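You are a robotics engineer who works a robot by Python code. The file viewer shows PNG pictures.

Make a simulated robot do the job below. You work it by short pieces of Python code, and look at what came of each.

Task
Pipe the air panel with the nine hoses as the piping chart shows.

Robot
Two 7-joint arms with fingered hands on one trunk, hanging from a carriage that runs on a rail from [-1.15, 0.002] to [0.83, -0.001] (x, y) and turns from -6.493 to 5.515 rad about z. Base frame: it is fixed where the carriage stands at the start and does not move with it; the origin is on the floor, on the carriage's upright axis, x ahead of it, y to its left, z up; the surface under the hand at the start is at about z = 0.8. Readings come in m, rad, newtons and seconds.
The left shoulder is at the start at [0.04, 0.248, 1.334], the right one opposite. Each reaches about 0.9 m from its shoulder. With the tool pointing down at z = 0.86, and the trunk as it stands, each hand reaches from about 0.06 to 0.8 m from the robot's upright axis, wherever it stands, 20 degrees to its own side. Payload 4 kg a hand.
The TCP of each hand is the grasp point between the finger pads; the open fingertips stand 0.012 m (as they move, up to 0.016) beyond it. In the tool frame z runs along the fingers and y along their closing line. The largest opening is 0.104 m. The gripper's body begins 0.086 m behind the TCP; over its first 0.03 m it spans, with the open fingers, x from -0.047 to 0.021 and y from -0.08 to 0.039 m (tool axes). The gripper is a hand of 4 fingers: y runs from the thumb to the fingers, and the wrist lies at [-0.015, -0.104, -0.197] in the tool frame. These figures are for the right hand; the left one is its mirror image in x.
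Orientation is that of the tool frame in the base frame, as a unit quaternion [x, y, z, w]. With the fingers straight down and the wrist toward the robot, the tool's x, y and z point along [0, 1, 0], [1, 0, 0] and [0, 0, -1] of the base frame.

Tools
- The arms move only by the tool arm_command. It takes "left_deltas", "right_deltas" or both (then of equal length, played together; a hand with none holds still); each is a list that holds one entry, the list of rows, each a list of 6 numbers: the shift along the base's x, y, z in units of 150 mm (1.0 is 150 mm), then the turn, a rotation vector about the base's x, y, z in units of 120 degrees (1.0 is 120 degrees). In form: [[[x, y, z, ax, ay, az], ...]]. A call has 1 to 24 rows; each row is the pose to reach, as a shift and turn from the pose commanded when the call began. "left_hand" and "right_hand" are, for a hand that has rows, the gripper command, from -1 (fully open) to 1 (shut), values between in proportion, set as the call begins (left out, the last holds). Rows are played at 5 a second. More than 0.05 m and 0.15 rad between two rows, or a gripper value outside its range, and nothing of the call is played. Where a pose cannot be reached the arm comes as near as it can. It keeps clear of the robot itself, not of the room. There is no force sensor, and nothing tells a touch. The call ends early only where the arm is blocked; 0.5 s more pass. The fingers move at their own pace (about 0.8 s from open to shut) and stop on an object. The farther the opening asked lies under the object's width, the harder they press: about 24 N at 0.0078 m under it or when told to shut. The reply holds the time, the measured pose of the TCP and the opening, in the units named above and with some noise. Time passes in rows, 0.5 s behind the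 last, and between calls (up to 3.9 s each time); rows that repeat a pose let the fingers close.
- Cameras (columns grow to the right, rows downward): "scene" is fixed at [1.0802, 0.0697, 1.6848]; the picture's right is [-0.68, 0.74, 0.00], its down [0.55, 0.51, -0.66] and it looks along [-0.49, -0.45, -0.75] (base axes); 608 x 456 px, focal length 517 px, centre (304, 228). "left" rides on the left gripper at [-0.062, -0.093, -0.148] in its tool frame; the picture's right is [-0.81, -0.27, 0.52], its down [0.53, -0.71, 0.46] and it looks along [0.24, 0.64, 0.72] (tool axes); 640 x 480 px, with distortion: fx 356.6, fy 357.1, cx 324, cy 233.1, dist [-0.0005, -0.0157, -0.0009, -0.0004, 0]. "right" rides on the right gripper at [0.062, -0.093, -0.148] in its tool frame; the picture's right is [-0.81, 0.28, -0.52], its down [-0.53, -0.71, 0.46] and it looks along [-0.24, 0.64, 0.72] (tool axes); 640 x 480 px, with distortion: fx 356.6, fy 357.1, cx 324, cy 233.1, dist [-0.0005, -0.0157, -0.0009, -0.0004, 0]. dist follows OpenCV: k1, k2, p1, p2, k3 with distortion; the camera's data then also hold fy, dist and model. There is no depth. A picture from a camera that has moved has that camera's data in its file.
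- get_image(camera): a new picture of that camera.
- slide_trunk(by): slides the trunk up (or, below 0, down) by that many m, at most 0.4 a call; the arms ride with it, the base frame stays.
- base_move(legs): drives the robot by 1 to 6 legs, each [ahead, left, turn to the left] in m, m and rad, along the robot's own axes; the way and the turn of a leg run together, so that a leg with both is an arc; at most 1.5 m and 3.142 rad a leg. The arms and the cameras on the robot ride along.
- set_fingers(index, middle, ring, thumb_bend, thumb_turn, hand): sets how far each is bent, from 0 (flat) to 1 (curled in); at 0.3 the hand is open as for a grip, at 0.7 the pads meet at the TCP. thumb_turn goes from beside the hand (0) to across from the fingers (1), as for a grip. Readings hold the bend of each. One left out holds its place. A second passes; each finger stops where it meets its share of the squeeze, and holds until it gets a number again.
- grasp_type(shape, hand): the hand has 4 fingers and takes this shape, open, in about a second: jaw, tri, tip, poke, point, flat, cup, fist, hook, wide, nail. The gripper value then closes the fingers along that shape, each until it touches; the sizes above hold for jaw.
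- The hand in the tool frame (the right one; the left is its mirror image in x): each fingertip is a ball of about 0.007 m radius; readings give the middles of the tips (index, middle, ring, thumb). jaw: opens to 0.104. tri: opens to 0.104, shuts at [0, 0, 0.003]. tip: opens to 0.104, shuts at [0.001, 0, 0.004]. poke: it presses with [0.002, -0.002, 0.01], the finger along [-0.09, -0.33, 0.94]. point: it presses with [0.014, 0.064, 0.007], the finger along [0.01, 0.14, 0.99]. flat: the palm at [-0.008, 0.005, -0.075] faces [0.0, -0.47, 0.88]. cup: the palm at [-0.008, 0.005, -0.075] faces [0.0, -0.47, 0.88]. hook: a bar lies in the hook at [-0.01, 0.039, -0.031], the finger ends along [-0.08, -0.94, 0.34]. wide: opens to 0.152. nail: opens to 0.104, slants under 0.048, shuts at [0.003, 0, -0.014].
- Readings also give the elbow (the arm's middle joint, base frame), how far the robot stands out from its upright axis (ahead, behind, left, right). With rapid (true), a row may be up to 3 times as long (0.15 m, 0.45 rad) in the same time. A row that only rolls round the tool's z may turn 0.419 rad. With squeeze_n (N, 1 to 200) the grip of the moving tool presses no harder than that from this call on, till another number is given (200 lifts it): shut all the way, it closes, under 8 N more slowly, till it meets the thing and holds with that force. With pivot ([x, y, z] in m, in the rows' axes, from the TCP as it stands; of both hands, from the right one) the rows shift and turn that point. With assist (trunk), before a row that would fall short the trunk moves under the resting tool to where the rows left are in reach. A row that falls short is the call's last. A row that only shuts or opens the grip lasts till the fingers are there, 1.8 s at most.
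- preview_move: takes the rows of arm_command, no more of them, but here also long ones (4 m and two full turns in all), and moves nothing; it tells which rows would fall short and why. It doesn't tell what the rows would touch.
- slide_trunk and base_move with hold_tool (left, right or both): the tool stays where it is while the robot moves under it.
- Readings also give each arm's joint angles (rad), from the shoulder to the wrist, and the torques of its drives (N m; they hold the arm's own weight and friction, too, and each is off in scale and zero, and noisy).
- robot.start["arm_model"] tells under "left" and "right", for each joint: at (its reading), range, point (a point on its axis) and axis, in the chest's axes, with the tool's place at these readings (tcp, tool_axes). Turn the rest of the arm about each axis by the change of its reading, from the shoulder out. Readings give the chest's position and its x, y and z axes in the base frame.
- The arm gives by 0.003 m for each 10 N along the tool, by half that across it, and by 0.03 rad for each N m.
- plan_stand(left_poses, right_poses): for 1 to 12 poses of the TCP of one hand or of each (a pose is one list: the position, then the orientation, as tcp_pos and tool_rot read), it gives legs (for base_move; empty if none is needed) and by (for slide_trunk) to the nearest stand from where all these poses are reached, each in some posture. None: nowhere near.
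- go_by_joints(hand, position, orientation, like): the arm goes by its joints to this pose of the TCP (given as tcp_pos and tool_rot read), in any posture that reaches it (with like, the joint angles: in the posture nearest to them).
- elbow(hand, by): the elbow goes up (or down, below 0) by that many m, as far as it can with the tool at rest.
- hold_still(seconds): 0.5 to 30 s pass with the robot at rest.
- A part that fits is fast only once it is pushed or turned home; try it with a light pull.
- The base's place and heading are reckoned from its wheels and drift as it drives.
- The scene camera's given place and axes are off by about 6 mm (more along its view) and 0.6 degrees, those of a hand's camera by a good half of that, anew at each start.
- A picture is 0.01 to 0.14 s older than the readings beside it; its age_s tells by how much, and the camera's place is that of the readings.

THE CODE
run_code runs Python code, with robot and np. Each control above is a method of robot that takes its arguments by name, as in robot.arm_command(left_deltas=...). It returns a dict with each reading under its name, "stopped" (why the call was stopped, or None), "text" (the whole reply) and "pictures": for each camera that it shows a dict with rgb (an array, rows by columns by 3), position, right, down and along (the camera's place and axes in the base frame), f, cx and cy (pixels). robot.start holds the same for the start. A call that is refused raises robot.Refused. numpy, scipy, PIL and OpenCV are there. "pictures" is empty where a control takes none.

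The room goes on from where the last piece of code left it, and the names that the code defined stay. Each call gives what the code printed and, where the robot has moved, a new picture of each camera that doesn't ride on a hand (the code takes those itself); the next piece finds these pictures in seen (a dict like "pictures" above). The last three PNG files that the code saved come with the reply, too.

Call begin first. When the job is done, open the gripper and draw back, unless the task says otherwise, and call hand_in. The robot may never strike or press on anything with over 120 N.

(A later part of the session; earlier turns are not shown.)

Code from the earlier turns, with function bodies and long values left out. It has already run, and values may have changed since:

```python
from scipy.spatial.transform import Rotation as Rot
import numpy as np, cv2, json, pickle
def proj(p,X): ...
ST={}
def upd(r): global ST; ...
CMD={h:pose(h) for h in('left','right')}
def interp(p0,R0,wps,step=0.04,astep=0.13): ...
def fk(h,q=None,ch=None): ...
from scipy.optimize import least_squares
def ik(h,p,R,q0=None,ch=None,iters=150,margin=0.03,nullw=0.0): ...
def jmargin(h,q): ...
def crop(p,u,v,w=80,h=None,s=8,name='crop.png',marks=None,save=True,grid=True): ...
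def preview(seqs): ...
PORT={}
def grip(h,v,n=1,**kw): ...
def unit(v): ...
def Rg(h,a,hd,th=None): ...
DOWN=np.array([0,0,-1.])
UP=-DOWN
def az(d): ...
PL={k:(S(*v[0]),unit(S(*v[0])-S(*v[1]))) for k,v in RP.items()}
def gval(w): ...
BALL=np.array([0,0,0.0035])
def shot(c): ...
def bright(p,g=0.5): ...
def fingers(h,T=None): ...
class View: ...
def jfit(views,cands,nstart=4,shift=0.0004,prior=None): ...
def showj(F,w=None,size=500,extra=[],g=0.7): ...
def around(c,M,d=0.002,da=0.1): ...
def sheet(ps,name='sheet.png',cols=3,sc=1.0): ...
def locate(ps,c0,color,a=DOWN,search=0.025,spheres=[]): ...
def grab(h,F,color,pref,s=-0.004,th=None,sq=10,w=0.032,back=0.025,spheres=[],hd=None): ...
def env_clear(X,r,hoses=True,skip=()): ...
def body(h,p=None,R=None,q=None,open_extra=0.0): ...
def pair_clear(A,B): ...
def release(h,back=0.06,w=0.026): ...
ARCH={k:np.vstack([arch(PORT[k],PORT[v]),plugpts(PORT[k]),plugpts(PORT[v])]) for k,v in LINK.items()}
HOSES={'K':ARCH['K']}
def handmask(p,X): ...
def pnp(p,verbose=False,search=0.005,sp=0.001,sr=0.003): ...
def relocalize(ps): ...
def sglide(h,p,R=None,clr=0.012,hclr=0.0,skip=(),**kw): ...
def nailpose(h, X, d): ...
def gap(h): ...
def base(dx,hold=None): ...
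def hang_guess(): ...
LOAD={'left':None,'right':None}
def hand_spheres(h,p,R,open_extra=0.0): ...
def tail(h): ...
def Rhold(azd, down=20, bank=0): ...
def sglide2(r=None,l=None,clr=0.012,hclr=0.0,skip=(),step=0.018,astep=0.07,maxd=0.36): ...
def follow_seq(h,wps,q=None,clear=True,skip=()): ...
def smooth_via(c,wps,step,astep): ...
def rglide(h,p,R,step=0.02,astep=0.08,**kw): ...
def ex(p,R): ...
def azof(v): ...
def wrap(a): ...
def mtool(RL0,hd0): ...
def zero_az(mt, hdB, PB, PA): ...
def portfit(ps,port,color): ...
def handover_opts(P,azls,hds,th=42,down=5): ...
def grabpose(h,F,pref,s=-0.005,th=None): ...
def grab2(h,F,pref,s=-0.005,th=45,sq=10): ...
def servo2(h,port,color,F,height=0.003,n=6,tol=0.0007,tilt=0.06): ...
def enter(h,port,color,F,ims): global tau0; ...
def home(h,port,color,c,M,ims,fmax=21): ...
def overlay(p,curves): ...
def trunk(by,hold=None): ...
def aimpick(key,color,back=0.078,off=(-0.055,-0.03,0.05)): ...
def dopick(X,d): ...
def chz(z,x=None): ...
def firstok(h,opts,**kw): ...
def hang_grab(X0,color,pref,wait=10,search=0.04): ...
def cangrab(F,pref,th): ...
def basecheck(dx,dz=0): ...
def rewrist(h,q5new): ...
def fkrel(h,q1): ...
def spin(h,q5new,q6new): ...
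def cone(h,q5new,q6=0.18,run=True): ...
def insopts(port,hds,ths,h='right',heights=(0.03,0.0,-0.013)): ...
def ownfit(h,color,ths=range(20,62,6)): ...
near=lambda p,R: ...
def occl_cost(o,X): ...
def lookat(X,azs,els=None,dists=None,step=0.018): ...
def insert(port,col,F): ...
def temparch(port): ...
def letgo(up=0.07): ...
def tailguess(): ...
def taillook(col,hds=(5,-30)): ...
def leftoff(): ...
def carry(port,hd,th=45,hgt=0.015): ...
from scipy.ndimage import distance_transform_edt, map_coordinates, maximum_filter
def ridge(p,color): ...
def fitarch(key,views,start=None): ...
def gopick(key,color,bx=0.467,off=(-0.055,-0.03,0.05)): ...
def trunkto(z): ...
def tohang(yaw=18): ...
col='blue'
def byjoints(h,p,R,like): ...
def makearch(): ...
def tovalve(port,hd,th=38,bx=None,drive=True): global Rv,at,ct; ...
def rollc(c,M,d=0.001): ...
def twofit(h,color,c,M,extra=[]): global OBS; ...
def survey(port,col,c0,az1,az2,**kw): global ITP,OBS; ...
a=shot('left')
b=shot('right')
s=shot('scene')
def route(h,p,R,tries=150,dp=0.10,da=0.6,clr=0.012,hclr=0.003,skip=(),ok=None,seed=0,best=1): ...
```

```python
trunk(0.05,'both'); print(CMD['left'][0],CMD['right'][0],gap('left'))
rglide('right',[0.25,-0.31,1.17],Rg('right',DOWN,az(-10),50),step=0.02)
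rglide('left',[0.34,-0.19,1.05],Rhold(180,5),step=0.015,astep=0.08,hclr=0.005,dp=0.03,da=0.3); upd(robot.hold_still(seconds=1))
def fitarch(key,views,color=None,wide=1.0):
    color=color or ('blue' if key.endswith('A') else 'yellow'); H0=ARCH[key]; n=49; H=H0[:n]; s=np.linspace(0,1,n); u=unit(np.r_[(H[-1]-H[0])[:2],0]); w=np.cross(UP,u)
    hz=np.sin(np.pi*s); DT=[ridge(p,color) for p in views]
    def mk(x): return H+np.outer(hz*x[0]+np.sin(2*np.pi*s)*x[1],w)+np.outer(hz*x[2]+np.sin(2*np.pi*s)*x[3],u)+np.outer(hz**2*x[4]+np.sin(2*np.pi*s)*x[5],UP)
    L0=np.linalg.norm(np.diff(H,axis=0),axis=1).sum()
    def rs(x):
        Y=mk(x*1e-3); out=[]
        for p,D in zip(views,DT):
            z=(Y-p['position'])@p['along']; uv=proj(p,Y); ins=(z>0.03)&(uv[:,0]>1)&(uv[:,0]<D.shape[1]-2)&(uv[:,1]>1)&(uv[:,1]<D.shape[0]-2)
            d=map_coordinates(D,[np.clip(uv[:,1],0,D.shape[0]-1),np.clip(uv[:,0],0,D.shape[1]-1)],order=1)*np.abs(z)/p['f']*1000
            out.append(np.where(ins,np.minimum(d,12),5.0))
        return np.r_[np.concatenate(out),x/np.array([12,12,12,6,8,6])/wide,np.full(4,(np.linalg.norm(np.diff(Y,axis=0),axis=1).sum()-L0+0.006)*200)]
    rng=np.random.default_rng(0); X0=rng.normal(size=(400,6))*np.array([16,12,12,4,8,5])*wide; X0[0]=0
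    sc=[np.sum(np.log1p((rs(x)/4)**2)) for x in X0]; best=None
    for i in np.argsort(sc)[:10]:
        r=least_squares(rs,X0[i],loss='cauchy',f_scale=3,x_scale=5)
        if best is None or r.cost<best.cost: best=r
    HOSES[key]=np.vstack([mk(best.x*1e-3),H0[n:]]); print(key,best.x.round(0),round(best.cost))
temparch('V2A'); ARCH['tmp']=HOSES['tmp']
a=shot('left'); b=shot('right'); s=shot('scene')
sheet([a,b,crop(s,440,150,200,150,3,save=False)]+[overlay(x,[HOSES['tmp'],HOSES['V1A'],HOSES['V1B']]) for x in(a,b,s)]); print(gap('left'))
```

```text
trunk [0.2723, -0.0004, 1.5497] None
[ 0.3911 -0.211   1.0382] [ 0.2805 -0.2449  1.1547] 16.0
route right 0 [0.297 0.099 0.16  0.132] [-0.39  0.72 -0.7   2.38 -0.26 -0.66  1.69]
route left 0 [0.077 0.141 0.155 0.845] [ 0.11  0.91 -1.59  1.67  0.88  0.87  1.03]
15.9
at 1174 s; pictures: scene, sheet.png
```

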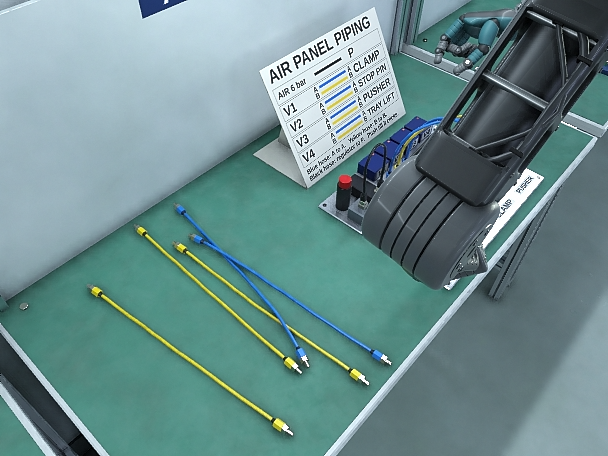

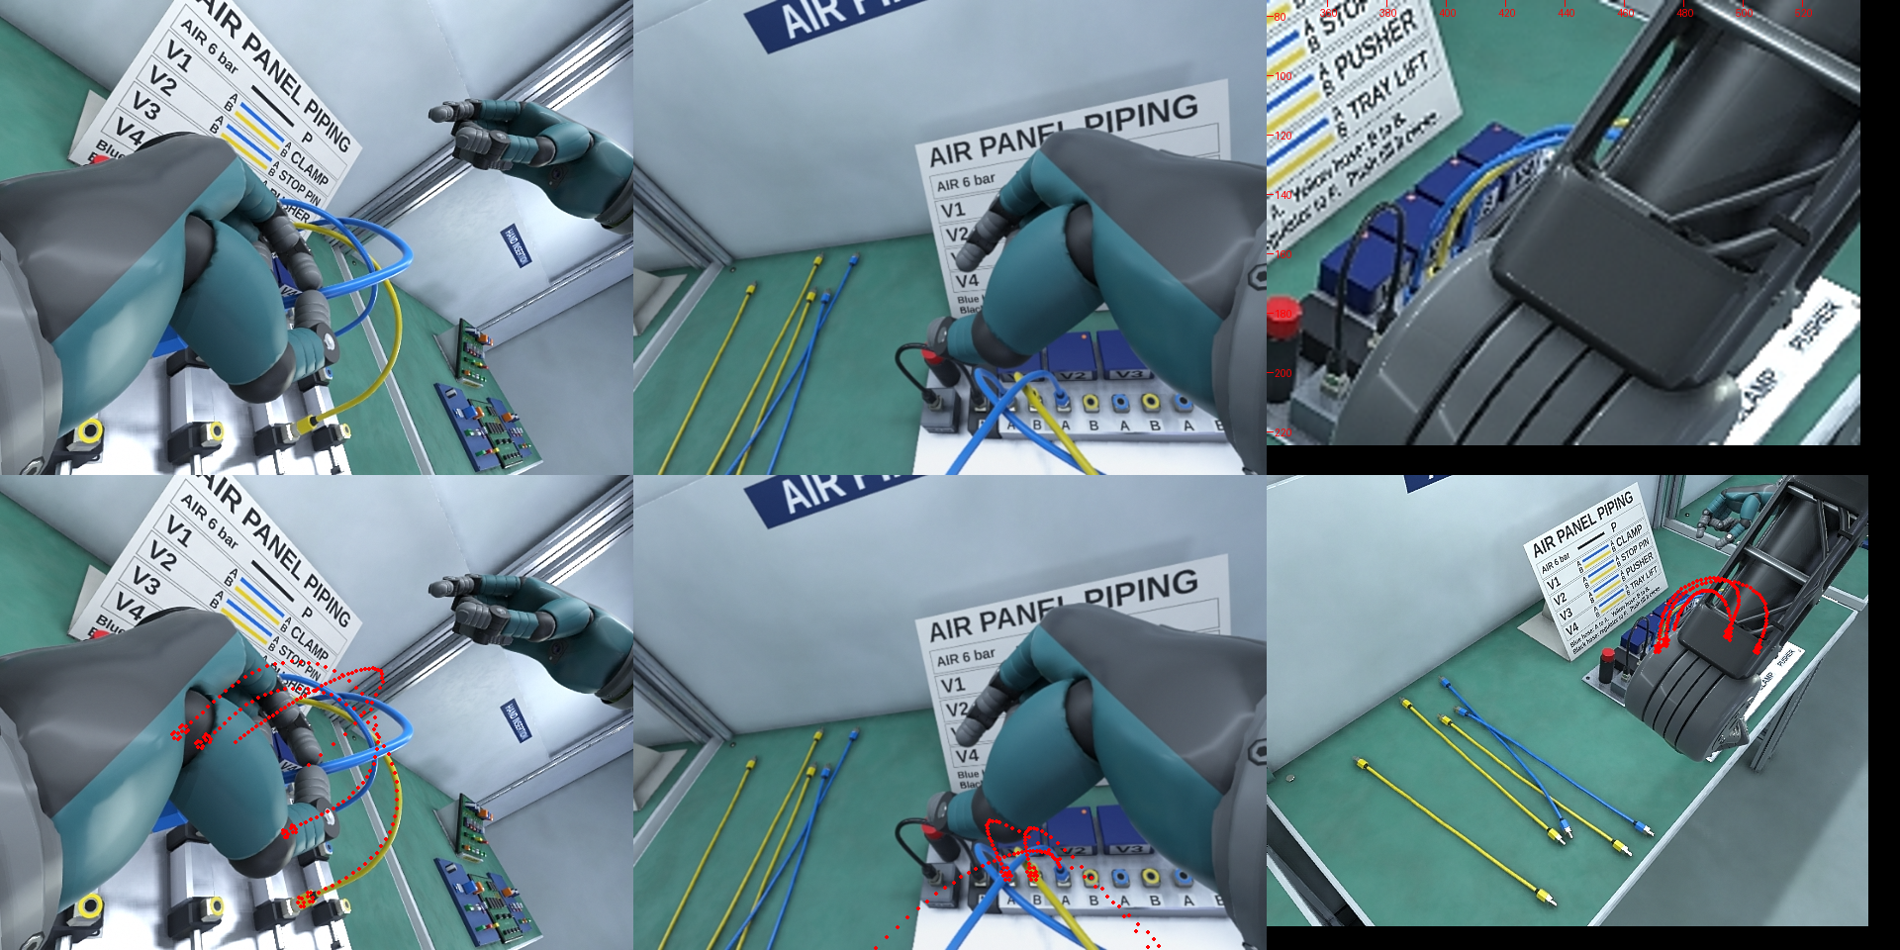

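```python
for k in('V1A','V1B'): fitarch(k,[a,b,s],wide=2)
fitarch('tmp',[a,b,s],color='blue',wide=2)
sheet([overlay(x,[HOSES['tmp'],HOSES['V1A'],HOSES['V1B']]) for x in(a,b,s)])
cA,aA=tailguess(); cA=cA+[0.008,0,0]; print(cA)
L_=LOAD['left']; LOAD['left']=None; BL=body('left'); LOAD['left']=L_
for th in (45,55,65):
  for back in (0,0.08):
    row=[]
    for hd in range(-70,11,10):
        R=Rg('right',DOWN,az(hd),th); A=hand_spheres('right',cA-R.apply(BALL+[0,0,back]),R,0.006); d,dh=env_clear(*A); row.append(f"{hd}:{dh.min()*1000:.0f}/{pair_clear(A,BL)*1000:.0f}")
    print(th,back,' '.join(row))
```

```text
V1A [-41.  22. -28.   2. -19. -24.] 953
V1B [-19.   3.  -4.  -3. -11. -11.] 983
tmp [ 23. -11.  27. -14.  15.  13.] 809
[ 0.3693 -0.1881  0.978 ]
45 0 -70:34/7 -60:33/11 -50:32/10 -40:30/11 -30:29/11 -20:27/11 -10:24/9 0:20/8 10:17/10
45 0.08 -70:43/20 -60:41/19 -50:40/16 -40:39/15 -30:34/16 -20:27/18 -10:18/16 0:5/14 10:-8/14
55 0 -70:44/21 -60:43/22 -50:42/22 -40:41/23 -30:41/24 -20:42/22 -10:41/21 0:35/21 10:30/22
55 0.08 -70:56/33 -60:54/32 -50:53/29 -40:51/28 -30:50/29 -20:45/30 -10:36/28 0:23/27 10:7/27
65 0 -70:53/33 -60:52/33 -50:51/32 -40:51/33 -30:51/35 -20:51/33 -10:52/30 0:51/28 10:43/26
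65 0.08 -70:68/46 -60:66/45 -50:65/42 -40:63/41 -30:62/41 -20:52/42 -10:30/41 0:14/40 10:-2/40
at 1174 s; pictures: sheet.png
```

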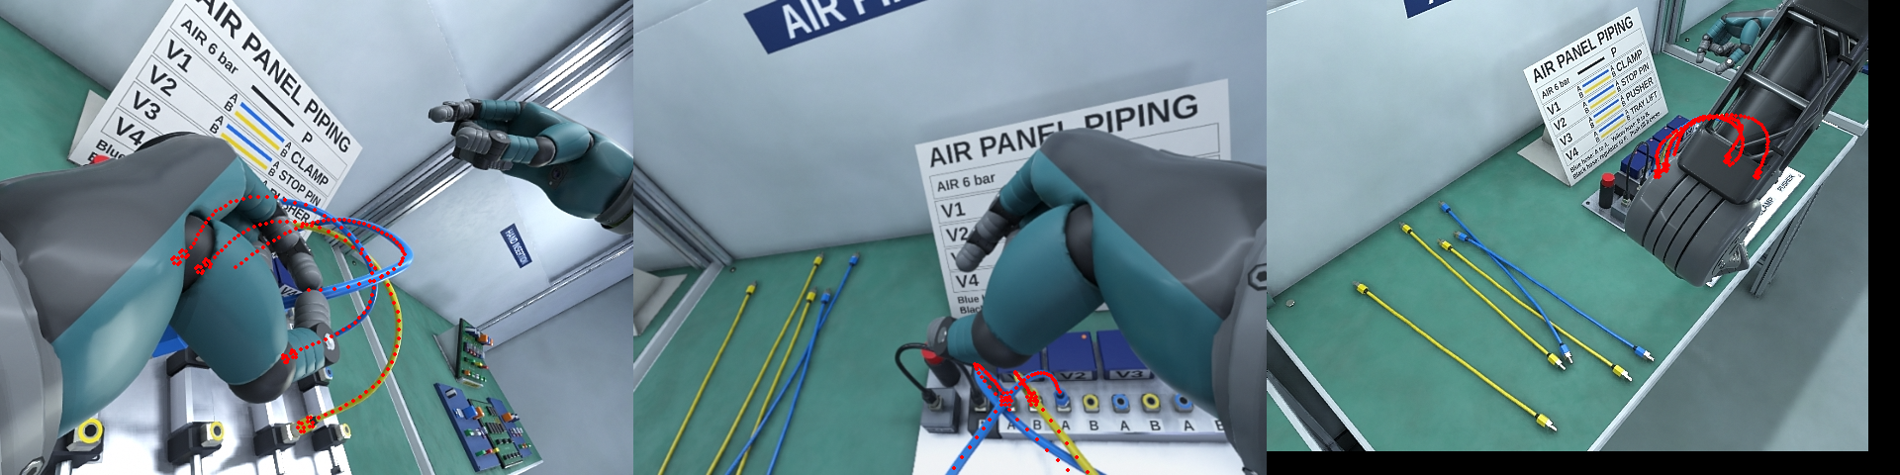

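```python
def taillook(col,views=((-15,62),(-42,58)),hclr=0.02):
    cA,aA=tailguess(); cA=cA+CMD['left'][1].apply([0,0,-0.008]); vs=[]
    for hd,th in views:
        opts=[]
        for dhd,dth,back in((0,0,0.08),(-8,0,0.07),(-8,-8,0.07),(-15,0,0.06)):
            R=Rg('right',DOWN,az(hd+dhd),th+dth); opts.append((cA-R.apply(BALL+[0,0,back]),R))
        firstok('right',opts,hclr=hclr,tries=150); upd(robot.hold_still(seconds=1)); vs.append(shot('right'))
    F=locate(vs,cA,col,a=aA,search=0.025,spheres=fingers('left'))
    V=[View(p,F['c'],col,fingers('left')) for p in vs]
    F=jfit(V,rollc(F['c'],F['M'],0.0015)+around(F['c'],F['M'],0.002,0.15),nstart=5); print('refit',F['c'],F['a'].round(2),round(azof(F['cd'])%60),F['each'])
    sheet(showj(F,w=90,size=540)+[shot('left')]+vs); print(ST['right_joint angles']); return F
Fa=taillook(col)
```

```text
route right 16 [0.145 0.021 0.034 0.176] [-0.92  0.1  -0.42  1.8  -0.49  0.26  1.39]
route right 11 [0.163 0.037 0.02  0.045] [-1.01 -0.06 -0.59  1.66  0.68  0.64  0.22]
locate [ 0.3842 -0.1944  0.9825] [ 0.399 -0.002 -0.917] corner az 45 col [0.64, 0.62] res 0.3 [np.float64(0.142), np.float64(0.146)]
refit [ 0.3844 -0.1945  0.9822] [ 0.42 -0.06 -0.91] 44 [np.float64(0.155), np.float64(0.146)]
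[-1.072, -0.154, -0.503, 1.669, 0.447, 0.567, 0.372]
at 1183 s; pictures: scene, sheet.png
```

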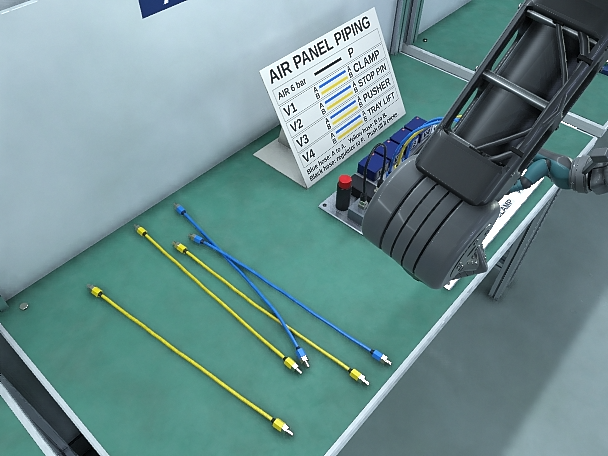

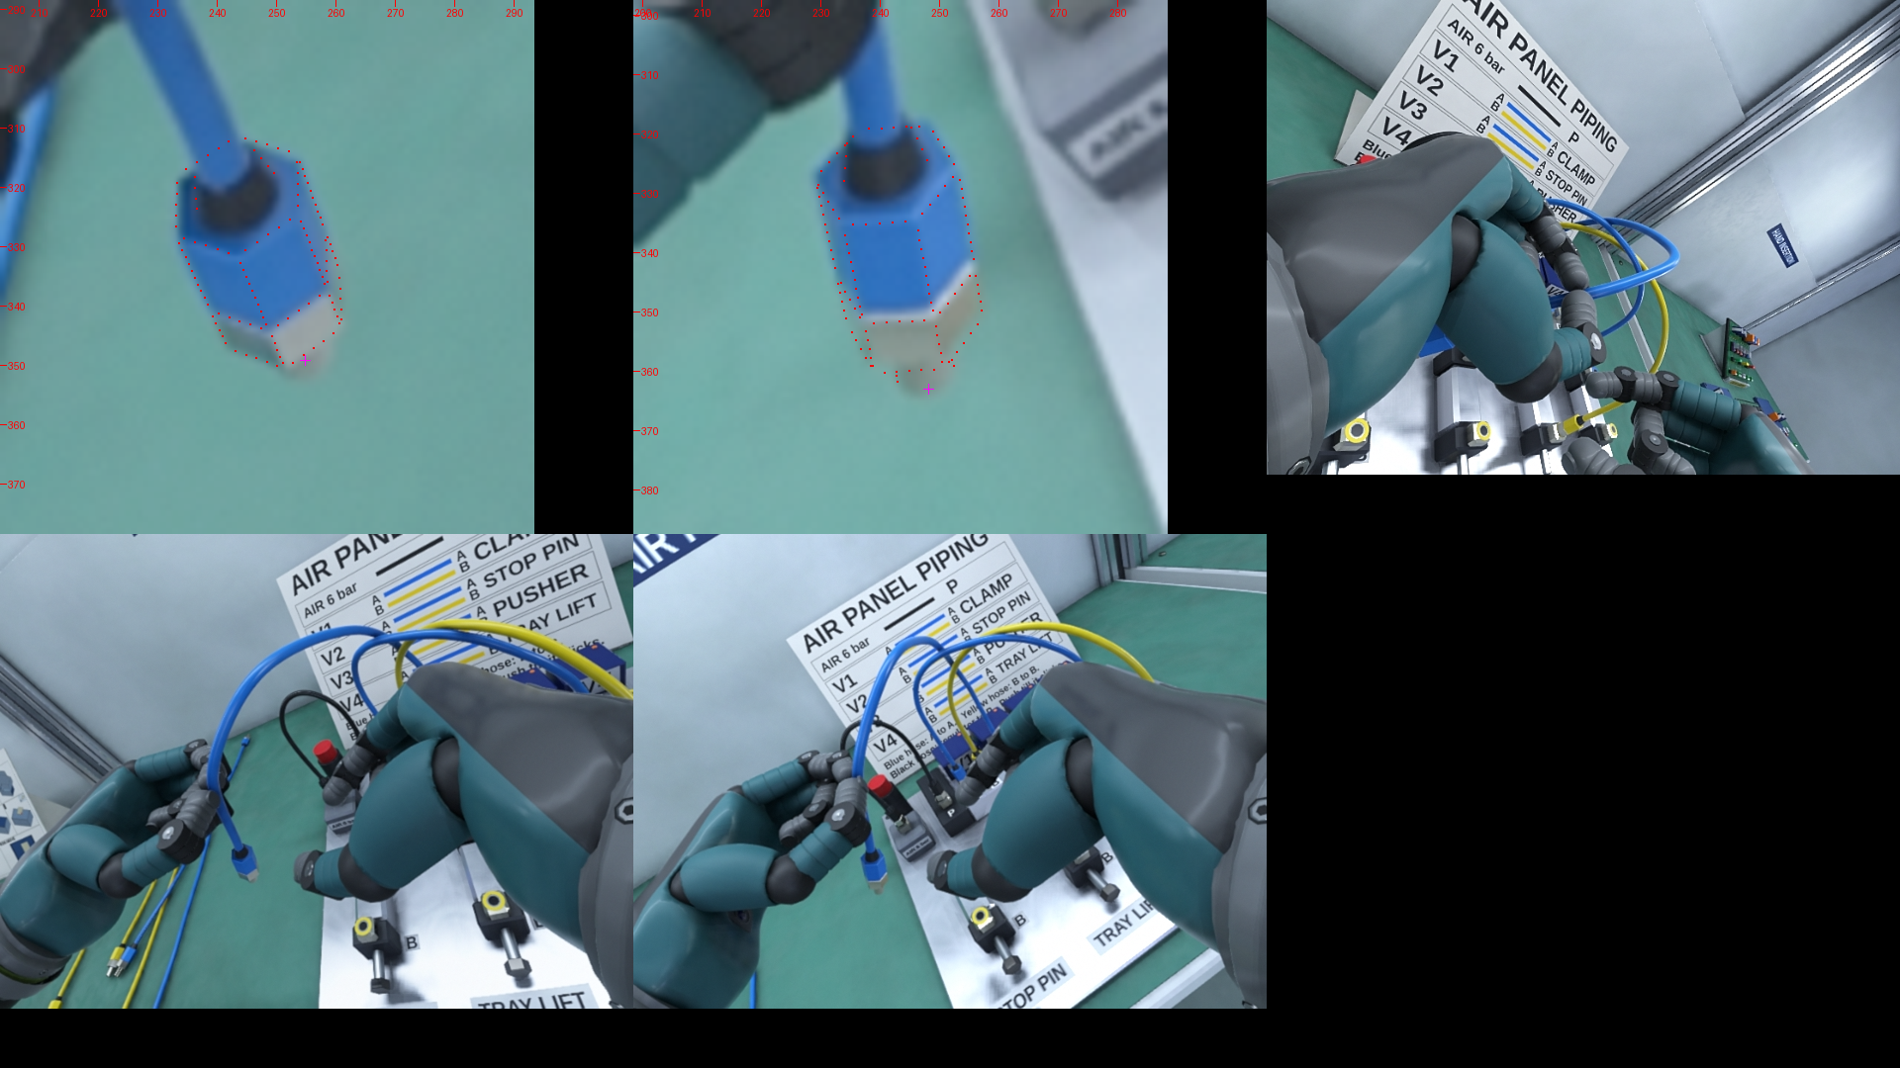

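```python
LOAD['left']=None
assert cangrab(Fa,-30,43)
ims=grab('right',Fa,col,-30,s=-0.0045,th=43,spheres=fingers('left')); sheet(ims); print(ST['right_joint angles'])
HOSES.pop('tmp'); insopts('SA',range(-70,11,10),(35,43))
```

```text
43 -20 (array([-0.6 ,  0.13, -0.74,  1.51,  0.61,  0.36,  0.55]), array([0.108, 0.04 , 0.02 , 0.2  ])) True 
grab shift [ 0.   0.4 -0.2] col 0.57 [np.float64(0.171)]
closed 0.009 [0.0013 0.0103 0.0036] [-0.0002 -0.0134  0.0022] gap 23.8
[-0.6, 0.133, -0.742, 1.51, 0.627, 0.353, 0.539]
SA th 35 -70:10/76 -60:10/68 -50:10/60 -40:10/53 -30:10/45 -20:10/39 -10:10/33 0:10/20 10:10/-7
SA th 43 -70:10/76 -60:10/73 -50:10/67 -40:10/59 -30:10/51 -20:10/43 -10:10/35 0:10/5 10:10/-25
at 1189 s; pictures: scene, sheet.png
```

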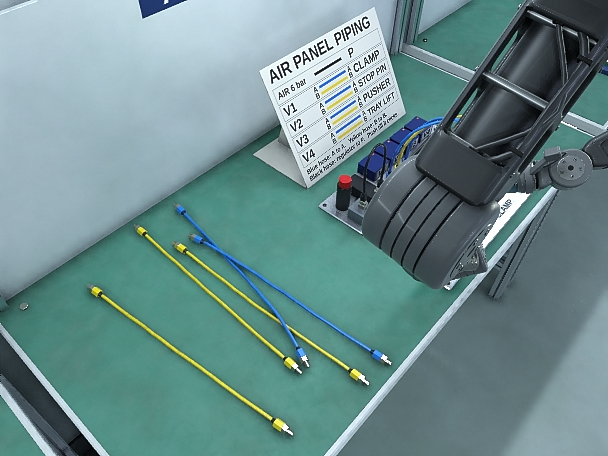

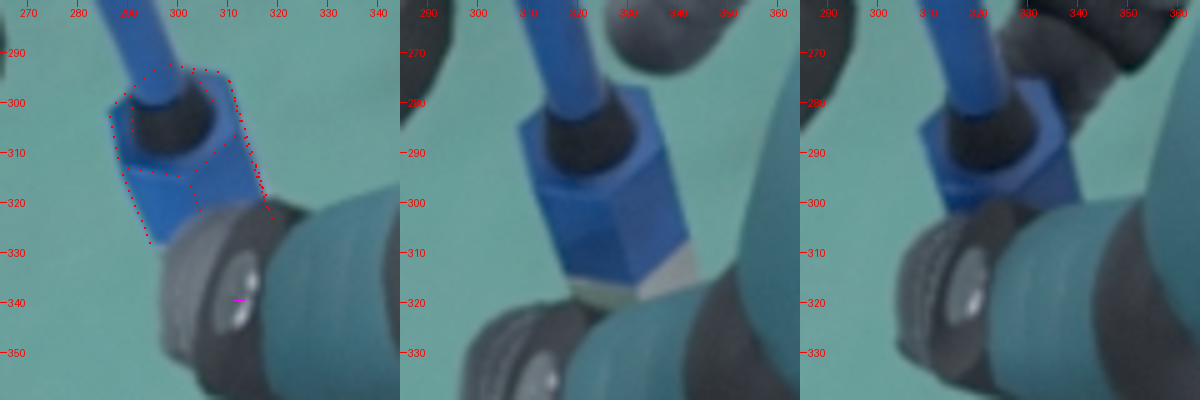

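```python
leftoff(); t,R=CMD['left']; sglide('left',t+[0.06,-0.02,0.0],None)
port='SA'; c0=carry(port,-22,43)
Fj=survey(port,col,c0,[-35,-25,-15],[25,15])
```

```text
right gap 23.8
route right 20 [0.078 0.03  0.088 0.036] [-0.7  -0.37 -0.27  1.54  0.09 -0.02  0.34]
23.8 [-0.108, 0.244, -1.176, 1.351, 1.97, 0.726, -0.506]
look left (np.int64(-15), 32, 0.28, (420, 420), -60) 1.57
pnp 5 d [-0.1  1.4  1.2 -0.8  2.1  0.8] rms 0.06
look left (np.int64(25), 25, 0.24, (420, 370), -40) 0.68
pnp 3 d [-1.1  2.   1.  -2.9 -2.5  0. ] rms 0.14
pnp 1 d [-0.6  1.1 -0.4  2.8  1.2 -0.6] rms 0.02
[-1.2 -1.4 17.6] [-0.028 -0.003 -1.   ] [0.186 0.18  0.151] in tool [-2.1  0.3  5. ] [-0.7   0.02  0.71] 23.8 50.7
at 1209 s; pictures: scene, sheet.png
```

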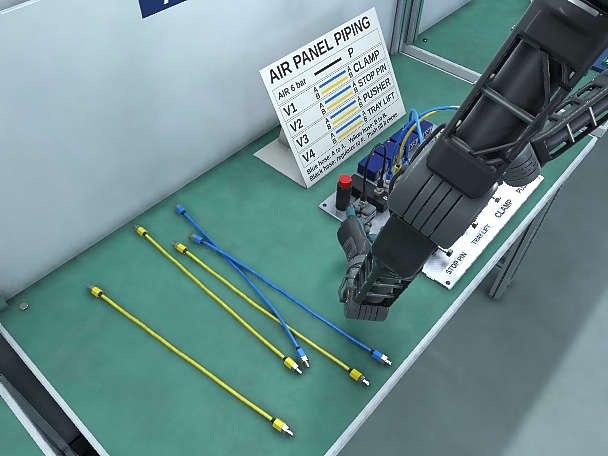

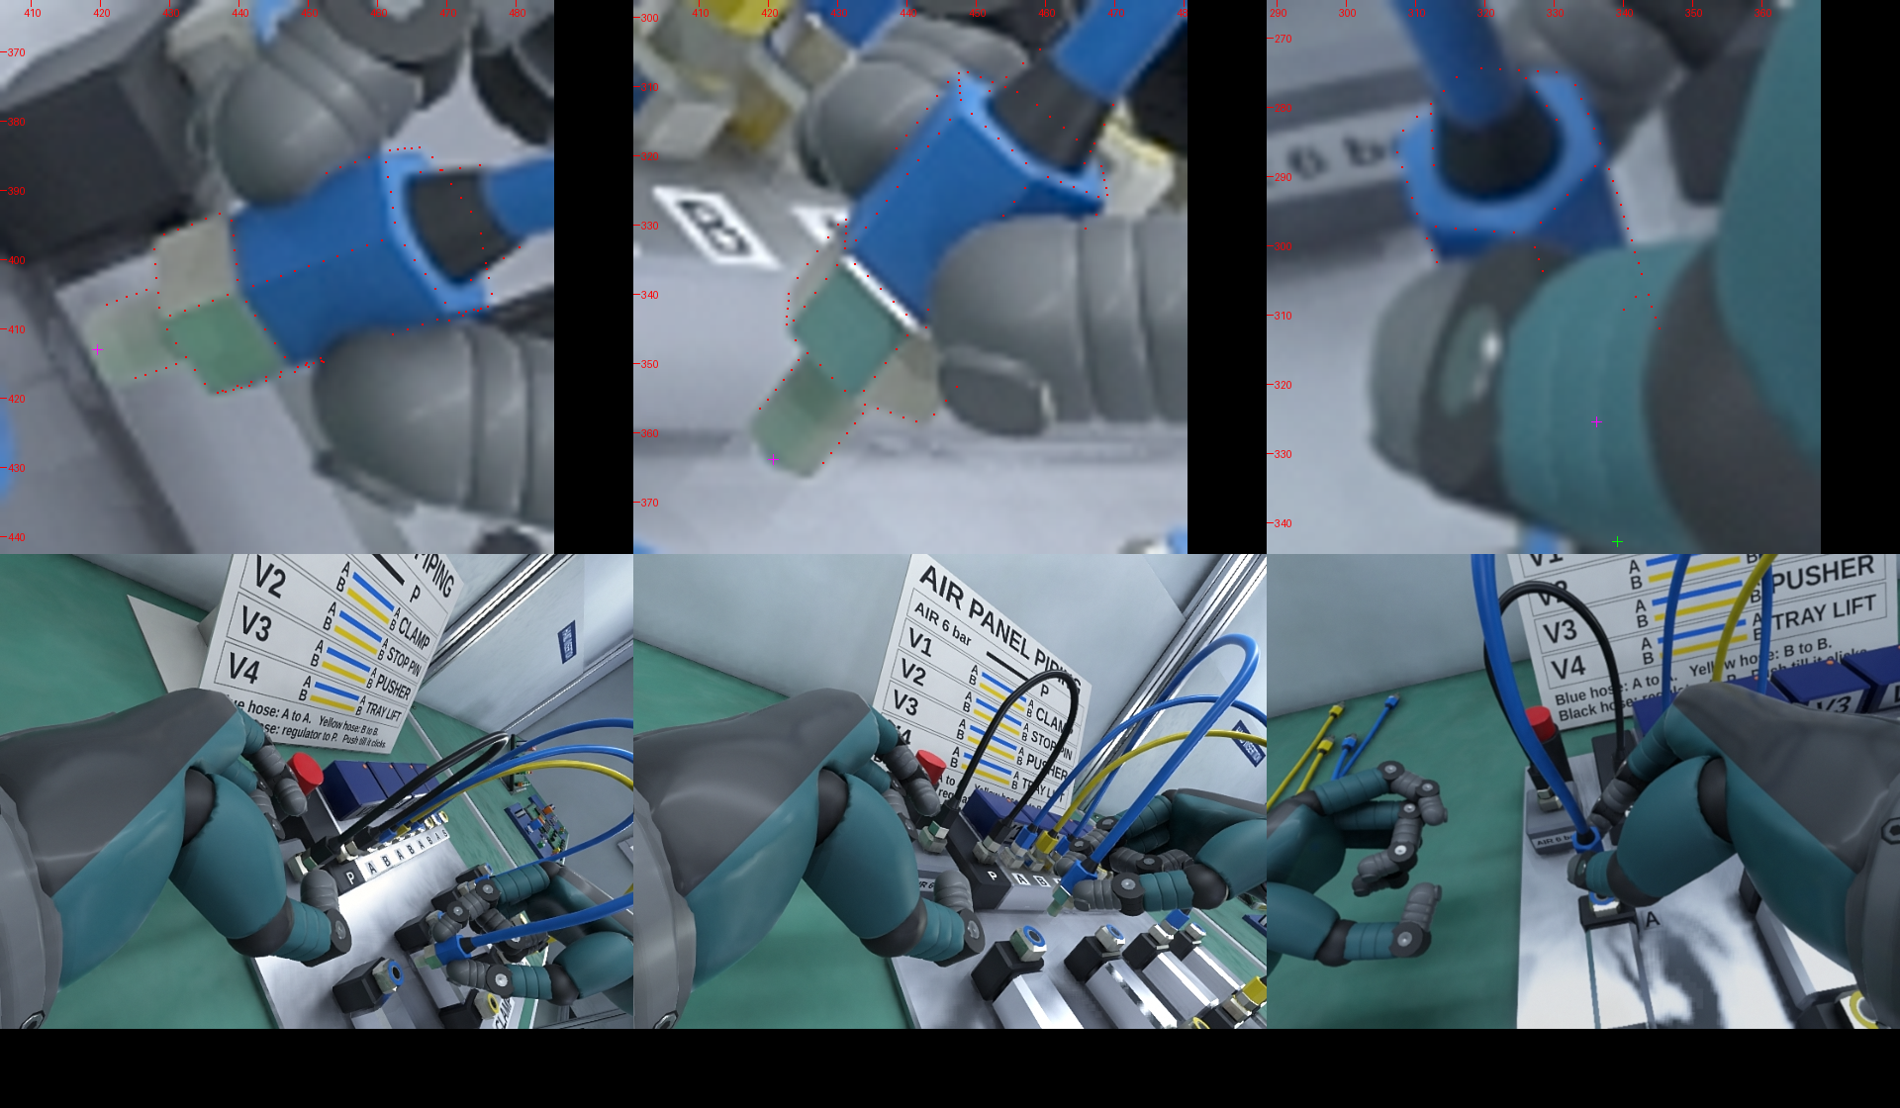

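```python
relocalize([shot('left'),shot('right')])
F=twofit('right',col,Fj['c'],Fj['M']); print(((F['tip']-PORT[port])*1000).round(1),[v.p['nring'] for v in F['views']])
c,M,ok=insert(port,col,F)
```

```text
reloc 4 [ 1.3 -1.6  0.2] rms 0.55
reloc 4 [-0.  -0.   0.2] rms 0.55
[-0.7 -1.1 17.8] [3, 1]
aligned [ 0.2 -0.5  6. ] [-0.004  0.01  -1.   ]
servo [-0.9 -0.   3.1] [-0.022 -0.002 -1.   ] [0.201 0.149] in tool [-1.4  0.9  5.1] [-0.71  0.01  0.71] 23.6
servo [-0.4 -0.   3.2] [-0.002 -0.001 -1.   ] [0.203 0.151] in tool [-1.4  0.7  5.1] [-0.69 -0.    0.72] 23.6
nom 2.0 depth 2.6 lat 0.1 a [ 0.05  0.03 -1.  ] F [-1.2  0.7  1.6] gap 23.6 sc 0.20
nom 4.0 depth 3.8 lat 0.1 a [ 0.03  0.04 -1.  ] F [-0.5  0.2  2.2] gap 23.6 sc 0.21
nom 7.0 depth 4.8 lat -0.2 a [ 0.04  0.03 -1.  ] F [-1.1  0.7  5.9] gap 23.6 sc 0.19
nom 10.0 depth 7.2 lat 0.1 a [ 0.02  0.04 -1.  ] F [-0.8  1.   6.5] gap 23.6 sc 0.19
home depth 8.7 a [ 0.02 -0.01 -1.  ] F [0.4 0.8 8.8] gap 21.9 sc 0.21
home depth 9.4 a [ 0.    0.04 -1.  ] F [-1.3  1.8 13.3] gap 22.8 sc 0.22
home depth 13.3 a [ 0.08  0.01 -1.  ] F [-1.8  1.6 12.3] gap 23.6 sc 0.20
pull [ 2.9 -1.6 -5.7] depth 13.6
holds True
at 1220 s; pictures: scene, sheet.png
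```

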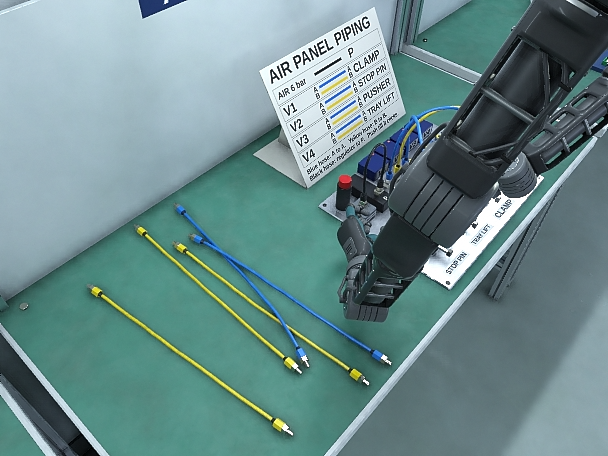

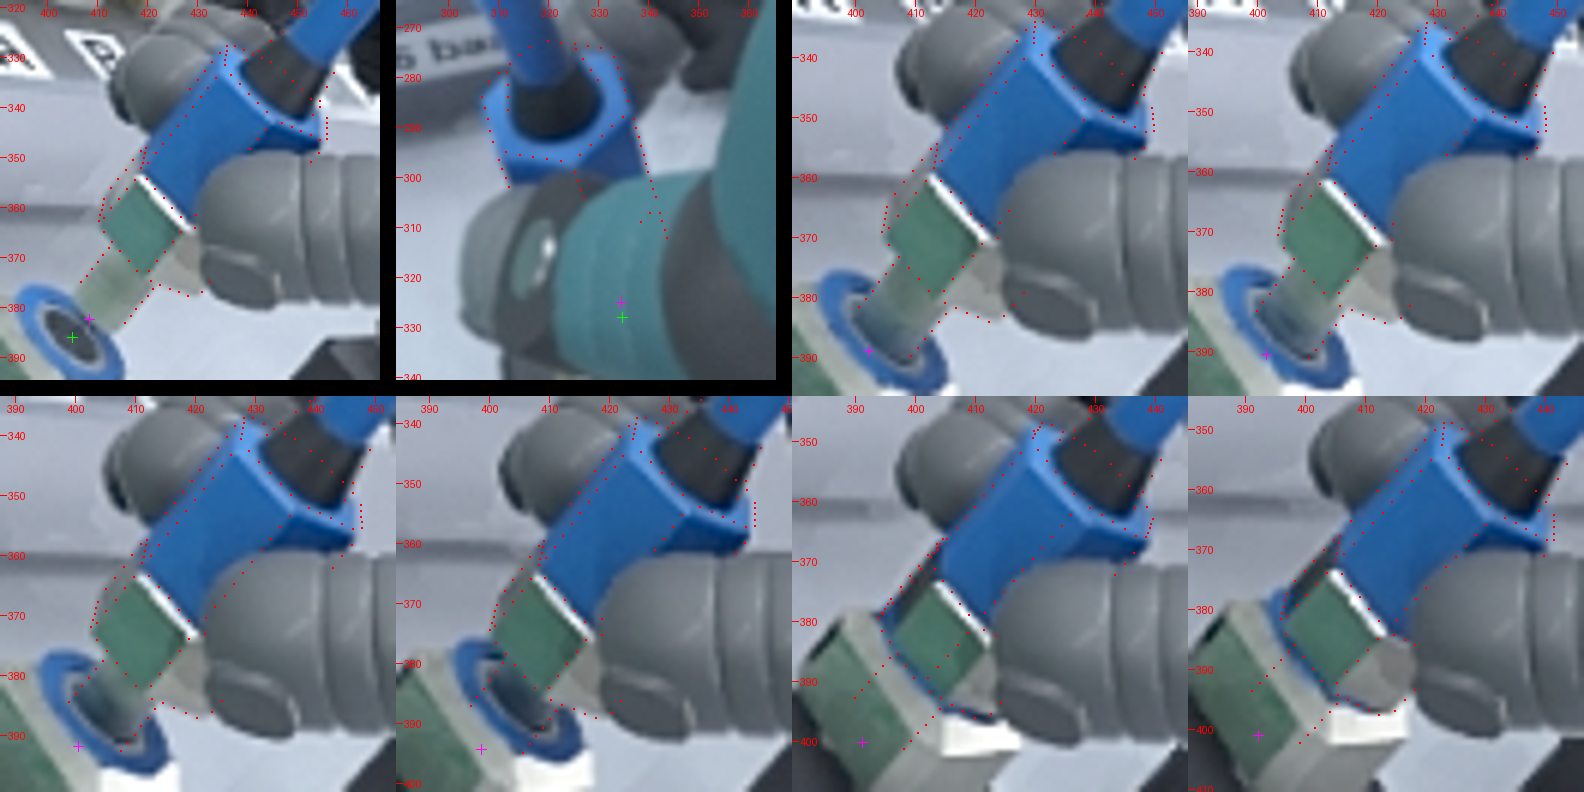

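```python
release('right',back=0.05); grip('right',gval(0.032),squeeze_n=10); ITP=None
HOSES['V2A']=ARCH['V2A'].copy(); a0=pnp(shot('left'))
t,R=CMD['right']; rglide('right',t+[0.0,0.07,0.04],R,step=0.015,hclr=0.01,dp=0.03,da=0.2)
t,R=CMD['left']; sglide('left',t+[0.07,0.02,0.08],None)
a=pnp(shot('left')); b=pnp(shot('right')); s=shot('scene')
for k in('V1A','V1B','V2A'): fitarch(k,[a0,a,b,s],wide=2)
sheet([overlay(x,[HOSES[k] for k in('V1A','V1B','V2A')]) for x in(a0,a,b,s)],cols=2)
```

```text
route right 0 [0.064 0.038 0.111 0.776] [-0.31  0.42 -1.19  1.65  1.89  0.84 -0.54]
V1A [-13.   5.  -1.   2.  -4.   2.] 942
V1B [12. -1. -5.  0. -7. -4.] 1068
V2A [ -3.  -7.  17.  -6. -12.   1.] 782
at 1228 s; pictures: scene, sheet.png
```

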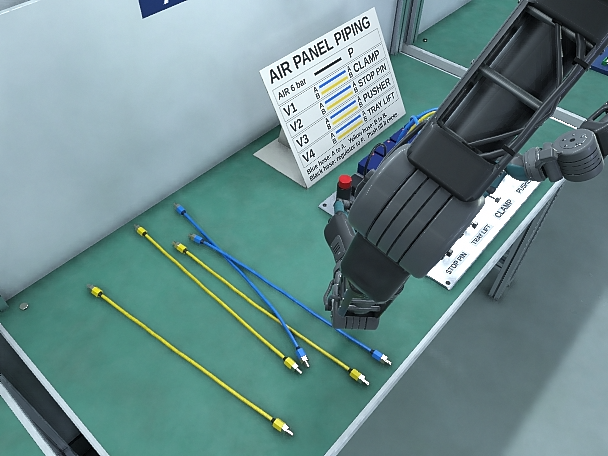

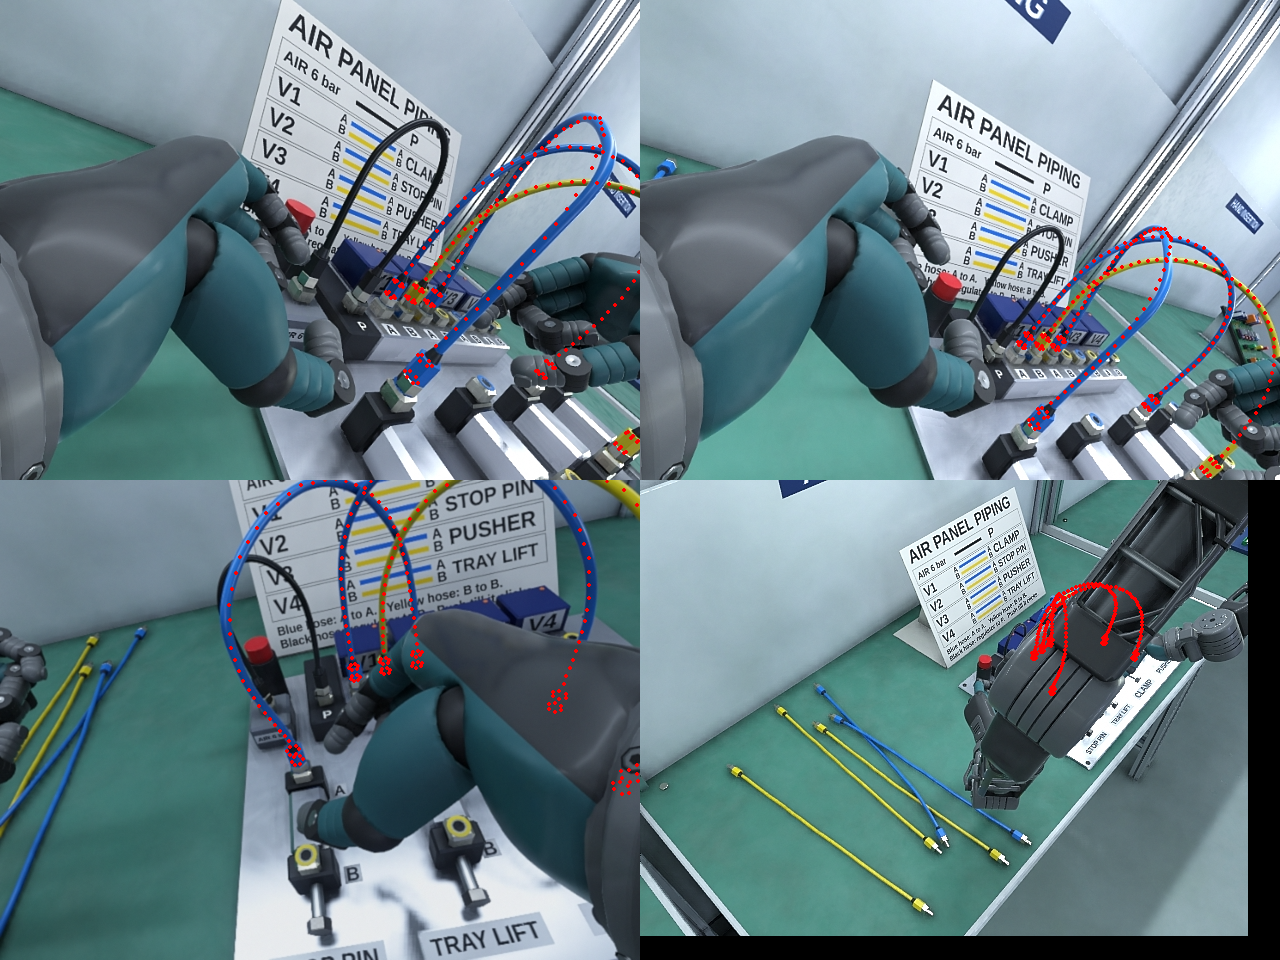

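```python
print(ST.get('stands out'),[k for k in ST])
for bx in (0.55,0.60,0.65):
  for z in (1.31,1.25):
    row=[]
    for key in ('y4','y2','b3'):
        c0,a0=PL[key+'f']; pn,Rn=nailpose('left',c0-0.078*a0+[0,0.006,0],-a0)
        q,e=ik('left',pn,Rn,np.array([0.75,0.26,-0.83,0.9,1.35,-1.24,-1.44]),ch=chz(z,bx)); row.append(f"{key} q4 {q[3]:.2f} e {e:.3f} elbow {fk('left',q,chz(z,bx))[2][3].round(2)}")
    print(bx,z,' | '.join(row))
```

```text
[0.344, 0.102, 0.553, 0.432] ['stopped', 'text', 'time', 'left_tcp_pos', 'left_tool_rot', 'left_opening', 'left_shape', 'left_bend', 'left_fingertips', 'left_joint angles', 'left_joint torques', 'left_elbow', 'right_tcp_pos', 'right_tool_rot', 'right_opening', 'right_shape', 'right_bend', 'right_fingertips', 'right_joint angles', 'right_joint torques', 'right_elbow', 'trunk travel left (down, up)', 'robot x, y, heading', 'stands out', 'chest position', 'chest axes', 'arm_model', 'right hand out of reach, approached as far as the arm can', "right joints allow a turn about the tool's z of", 'left hand out of reach, approached as far as the arm can', "left joints allow a turn about the tool's z of"]
0.55 1.31 y4 q4 0.74 e 0.000 elbow [ 0.96 -0.24  1.11] | y2 q4 0.06 e 0.136 elbow [ 0.77 -0.34  1.2 ] | b3 q4 0.44 e 0.024 elbow [ 0.82 -0.31  1.13]
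0.55 1.25 y4 q4 0.98 e 0.000 elbow [ 0.99 -0.22  1.06] | y2 q4 0.45 e 0.000 elbow [ 0.86 -0.32  1.1 ] | b3 q4 0.53 e 0.000 elbow [ 0.82 -0.32  1.09]
0.6 1.31 y4 q4 0.88 e 0.000 elbow [ 1.   -0.23  1.1 ] | y2 q4 0.61 e 0.037 elbow [ 0.91 -0.3   1.12] | b3 q4 0.49 e 0.033 elbow [ 0.85 -0.31  1.13]
0.6 1.25 y4 q4 1.09 e 0.000 elbow [ 1.03 -0.22  1.05] | y2 q4 0.50 e 0.000 elbow [ 0.89 -0.32  1.09] | b3 q4 0.44 e 0.000 elbow [ 0.84 -0.32  1.1 ]
0.65 1.31 y4 q4 0.96 e 0.000 elbow [ 1.04 -0.23  1.09] | y2 q4 0.65 e 0.044 elbow [ 0.94 -0.3   1.12] | b3 q4 0.06 e 0.285 elbow [ 0.87 -0.36  1.26]
0.65 1.25 y4 q4 1.16 e 0.000 elbow [ 1.07 -0.22  1.04] | y2 q4 0.47 e 0.000 elbow [ 0.91 -0.32  1.09] | b3 q4 0.17 e 0.002 elbow [ 0.83 -0.33  1.13]
at 1228 s; pictures: none, as the robot has not moved
```

```python
def gopick(key,color,bx=0.467,cz=1.31,off=(-0.055,-0.03,0.05),back=0.078):
    x0=ST['chest position'][0]; z0=ST['chest position'][2]
    t,R=CMD['right']
    rglide('right',[x0-0.12,-0.47,z0-0.13],Rg('right',DOWN,az(5),58),step=0.03,astep=0.12,hclr=0.02,tries=400,dp=0.15)
    c0,a0=PL[key+'f']; pn,Rn=nailpose('left',c0-back*a0,-a0)
    rglide('left',[pn[0]-(bx-x0),-0.44,0.97+z0-cz],Rn,step=0.03,astep=0.12,hclr=0.02,tries=300)
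    m=basecheck(bx-x0); assert m.min()>0.02,m
    base(bx-x0); m=basecheck(0,cz-ST['chest position'][2]); assert m.min()>0.02,m
    trunk(cz-ST['chest position'][2])
    print(CMD['left'][0],ST['left_joint angles'],ST['left_elbow'],CMD['right'][0],ST['right_joint angles'])
    X,d,im=aimpick(key,color,back=back,off=off); sheet([im],cols=1); return X,d
col='yellow'; Xp,dp=gopick('y4',col,bx=0.57,cz=1.30)
```

```text
route right 22 [0.123 0.036 0.183 0.137] [ 1.18  1.38 -1.28  2.27  1.54 -0.42  1.12]
route left 0 [0.145 0.124 0.377 0.693] [ 1.17  1.36 -1.47  1.82 -1.1   1.    1.92]
Traceback (most recent call last):
  File "code186", line 12, in <module>
    col='yellow'; Xp,dp=gopick('y4',col,bx=0.57,cz=1.30)
                        ~~~~~~^^^^^^^^^^^^^^^^^^^^^^^^^^
  File "code186", line 7, in gopick
    m=basecheck(bx-x0); assert m.min()>0.02,m
                               ^^^^^^^^^^^^
AssertionError: [0.018 0.303]
at 1241 s; pictures: scene
```

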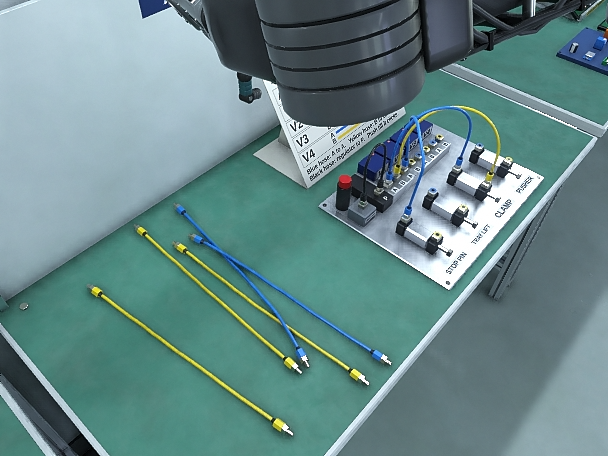

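```python
def lowdrive(bx,cz):
    m=basecheck(0,cz-ST['chest position'][2]); assert m.min()>0.02,m
    trunk(cz-ST['chest position'][2])
    m=basecheck(bx-ST['chest position'][0]); assert m.min()>0.02,m
    base(bx-ST['chest position'][0]); print(CMD['left'][0],ST['left_joint angles'],ST['left_elbow'],CMD['right'][0],ST['right_joint angles'])
def gopick(key,color,bx=0.467,cz=1.31,off=(-0.055,-0.03,0.05),back=0.078):
    x0=ST['chest position'][0]; z0=ST['chest position'][2]
    rglide('right',[x0-0.12,-0.47,1.17+z0-cz],Rg('right',DOWN,az(5),58),step=0.03,astep=0.12,hclr=0.02,tries=400,dp=0.15)
    c0,a0=PL[key+'f']; pn,Rn=nailpose('left',c0-back*a0,-a0)
    rglide('left',[max(0.55,pn[0]-(bx-x0)),-0.44,0.97+z0-cz],Rn,step=0.03,astep=0.12,hclr=0.02,tries=300)
    lowdrive(bx,cz)
    X,d,im=aimpick(key,color,back=back,off=off); sheet([im],cols=1); return X,d
lowdrive(0.57,1.30)
Xp,dp,im=aimpick('y4',col); sheet([im],cols=1)
```

```text
trunk [0.2707, -0.0013, 1.297] None
base [0.5689, -0.0012, 1.2963] [0.5686, -0.0001, -1.553]
[ 0.9008 -0.4394  0.9674] [1.333, 1.361, -1.658, 1.824, -1.065, 0.969, 1.899] [1.1297, -0.1256, 1.2713] [ 0.4476 -0.4714  1.1692] [1.319, 1.382, -1.424, 2.258, 1.567, -0.387, 1.105]
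plug [ 0.9107 -0.6452  0.8072] [ 0.14 -0.99 -0.03] [np.float64(0.143)] pinch [ 0.9024 -0.5676  0.8037] [-0.11  0.99  0.  ] width [6.7 6.5 6.6 6.4 6.4 6.5 6.4 6.3 6.3 6.4 6.4 6.3 6.4 6.4 6.3]
at 1252 s; pictures: scene, sheet.png
```

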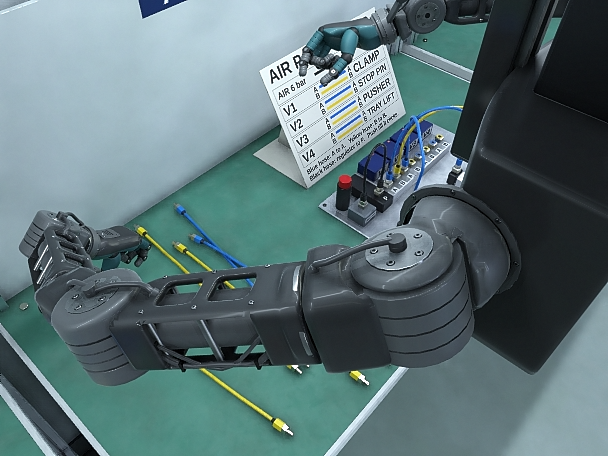

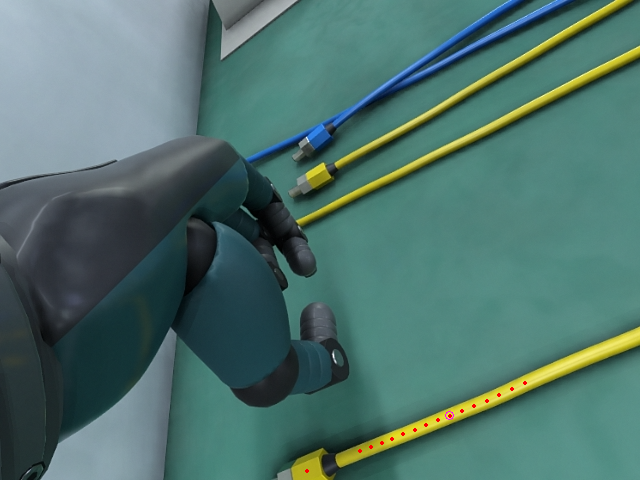

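```python
ims=dopick(Xp,dp); assert 14.8<gap('left')<19
t,R=CMD['left']; sglide('left',t+[0.0,0.03,0.10],None,step=0.012); print(gap('left')); p1=shot('left')
LOAD['left']=tail('left')
sglide('left',[t[0]-0.01,-0.48,1.10],None,step=0.015); print(gap('left'),ST['left_joint angles'],ST['left_elbow'])
m=basecheck(0,0.16); print(m); assert m.min()>0.03
trunk(0.16); print(gap('left'),CMD['left'][0],ST['left_elbow'])
m=basecheck(0.467-ST['chest position'][0]); assert m.min()>0.03
base(0.467-ST['chest position'][0]); print(gap('left'))
sheet(ims+[crop(bright(p1,0.7),310,300,120,120,3,save=False)],cols=5)
```

```text
left at [ 0.9023 -0.5692  0.8038] err [ 0.4  0.5 -0.4] aerr [ 4.  0. -2.] q [ 1.06  0.72 -1.56  0.84 -0.9   1.05  1.42]
closed gap 17.9
lifted gap 16.4
16.4
16.4 [1.497, 1.276, -1.487, 1.744, -1.021, 1.264, 2.042] [1.1225, -0.1575, 1.2889]
[0.091 0.156]
trunk [0.5696, -0.0015, 1.4562] None
15.2 [ 0.8917 -0.481   1.2574] [1.1214, -0.1561, 1.4541]
base [0.467, -0.001, 1.4571] [0.4657, -0.0013, -1.557]
15.2
at 1270 s; pictures: scene, sheet.png
```

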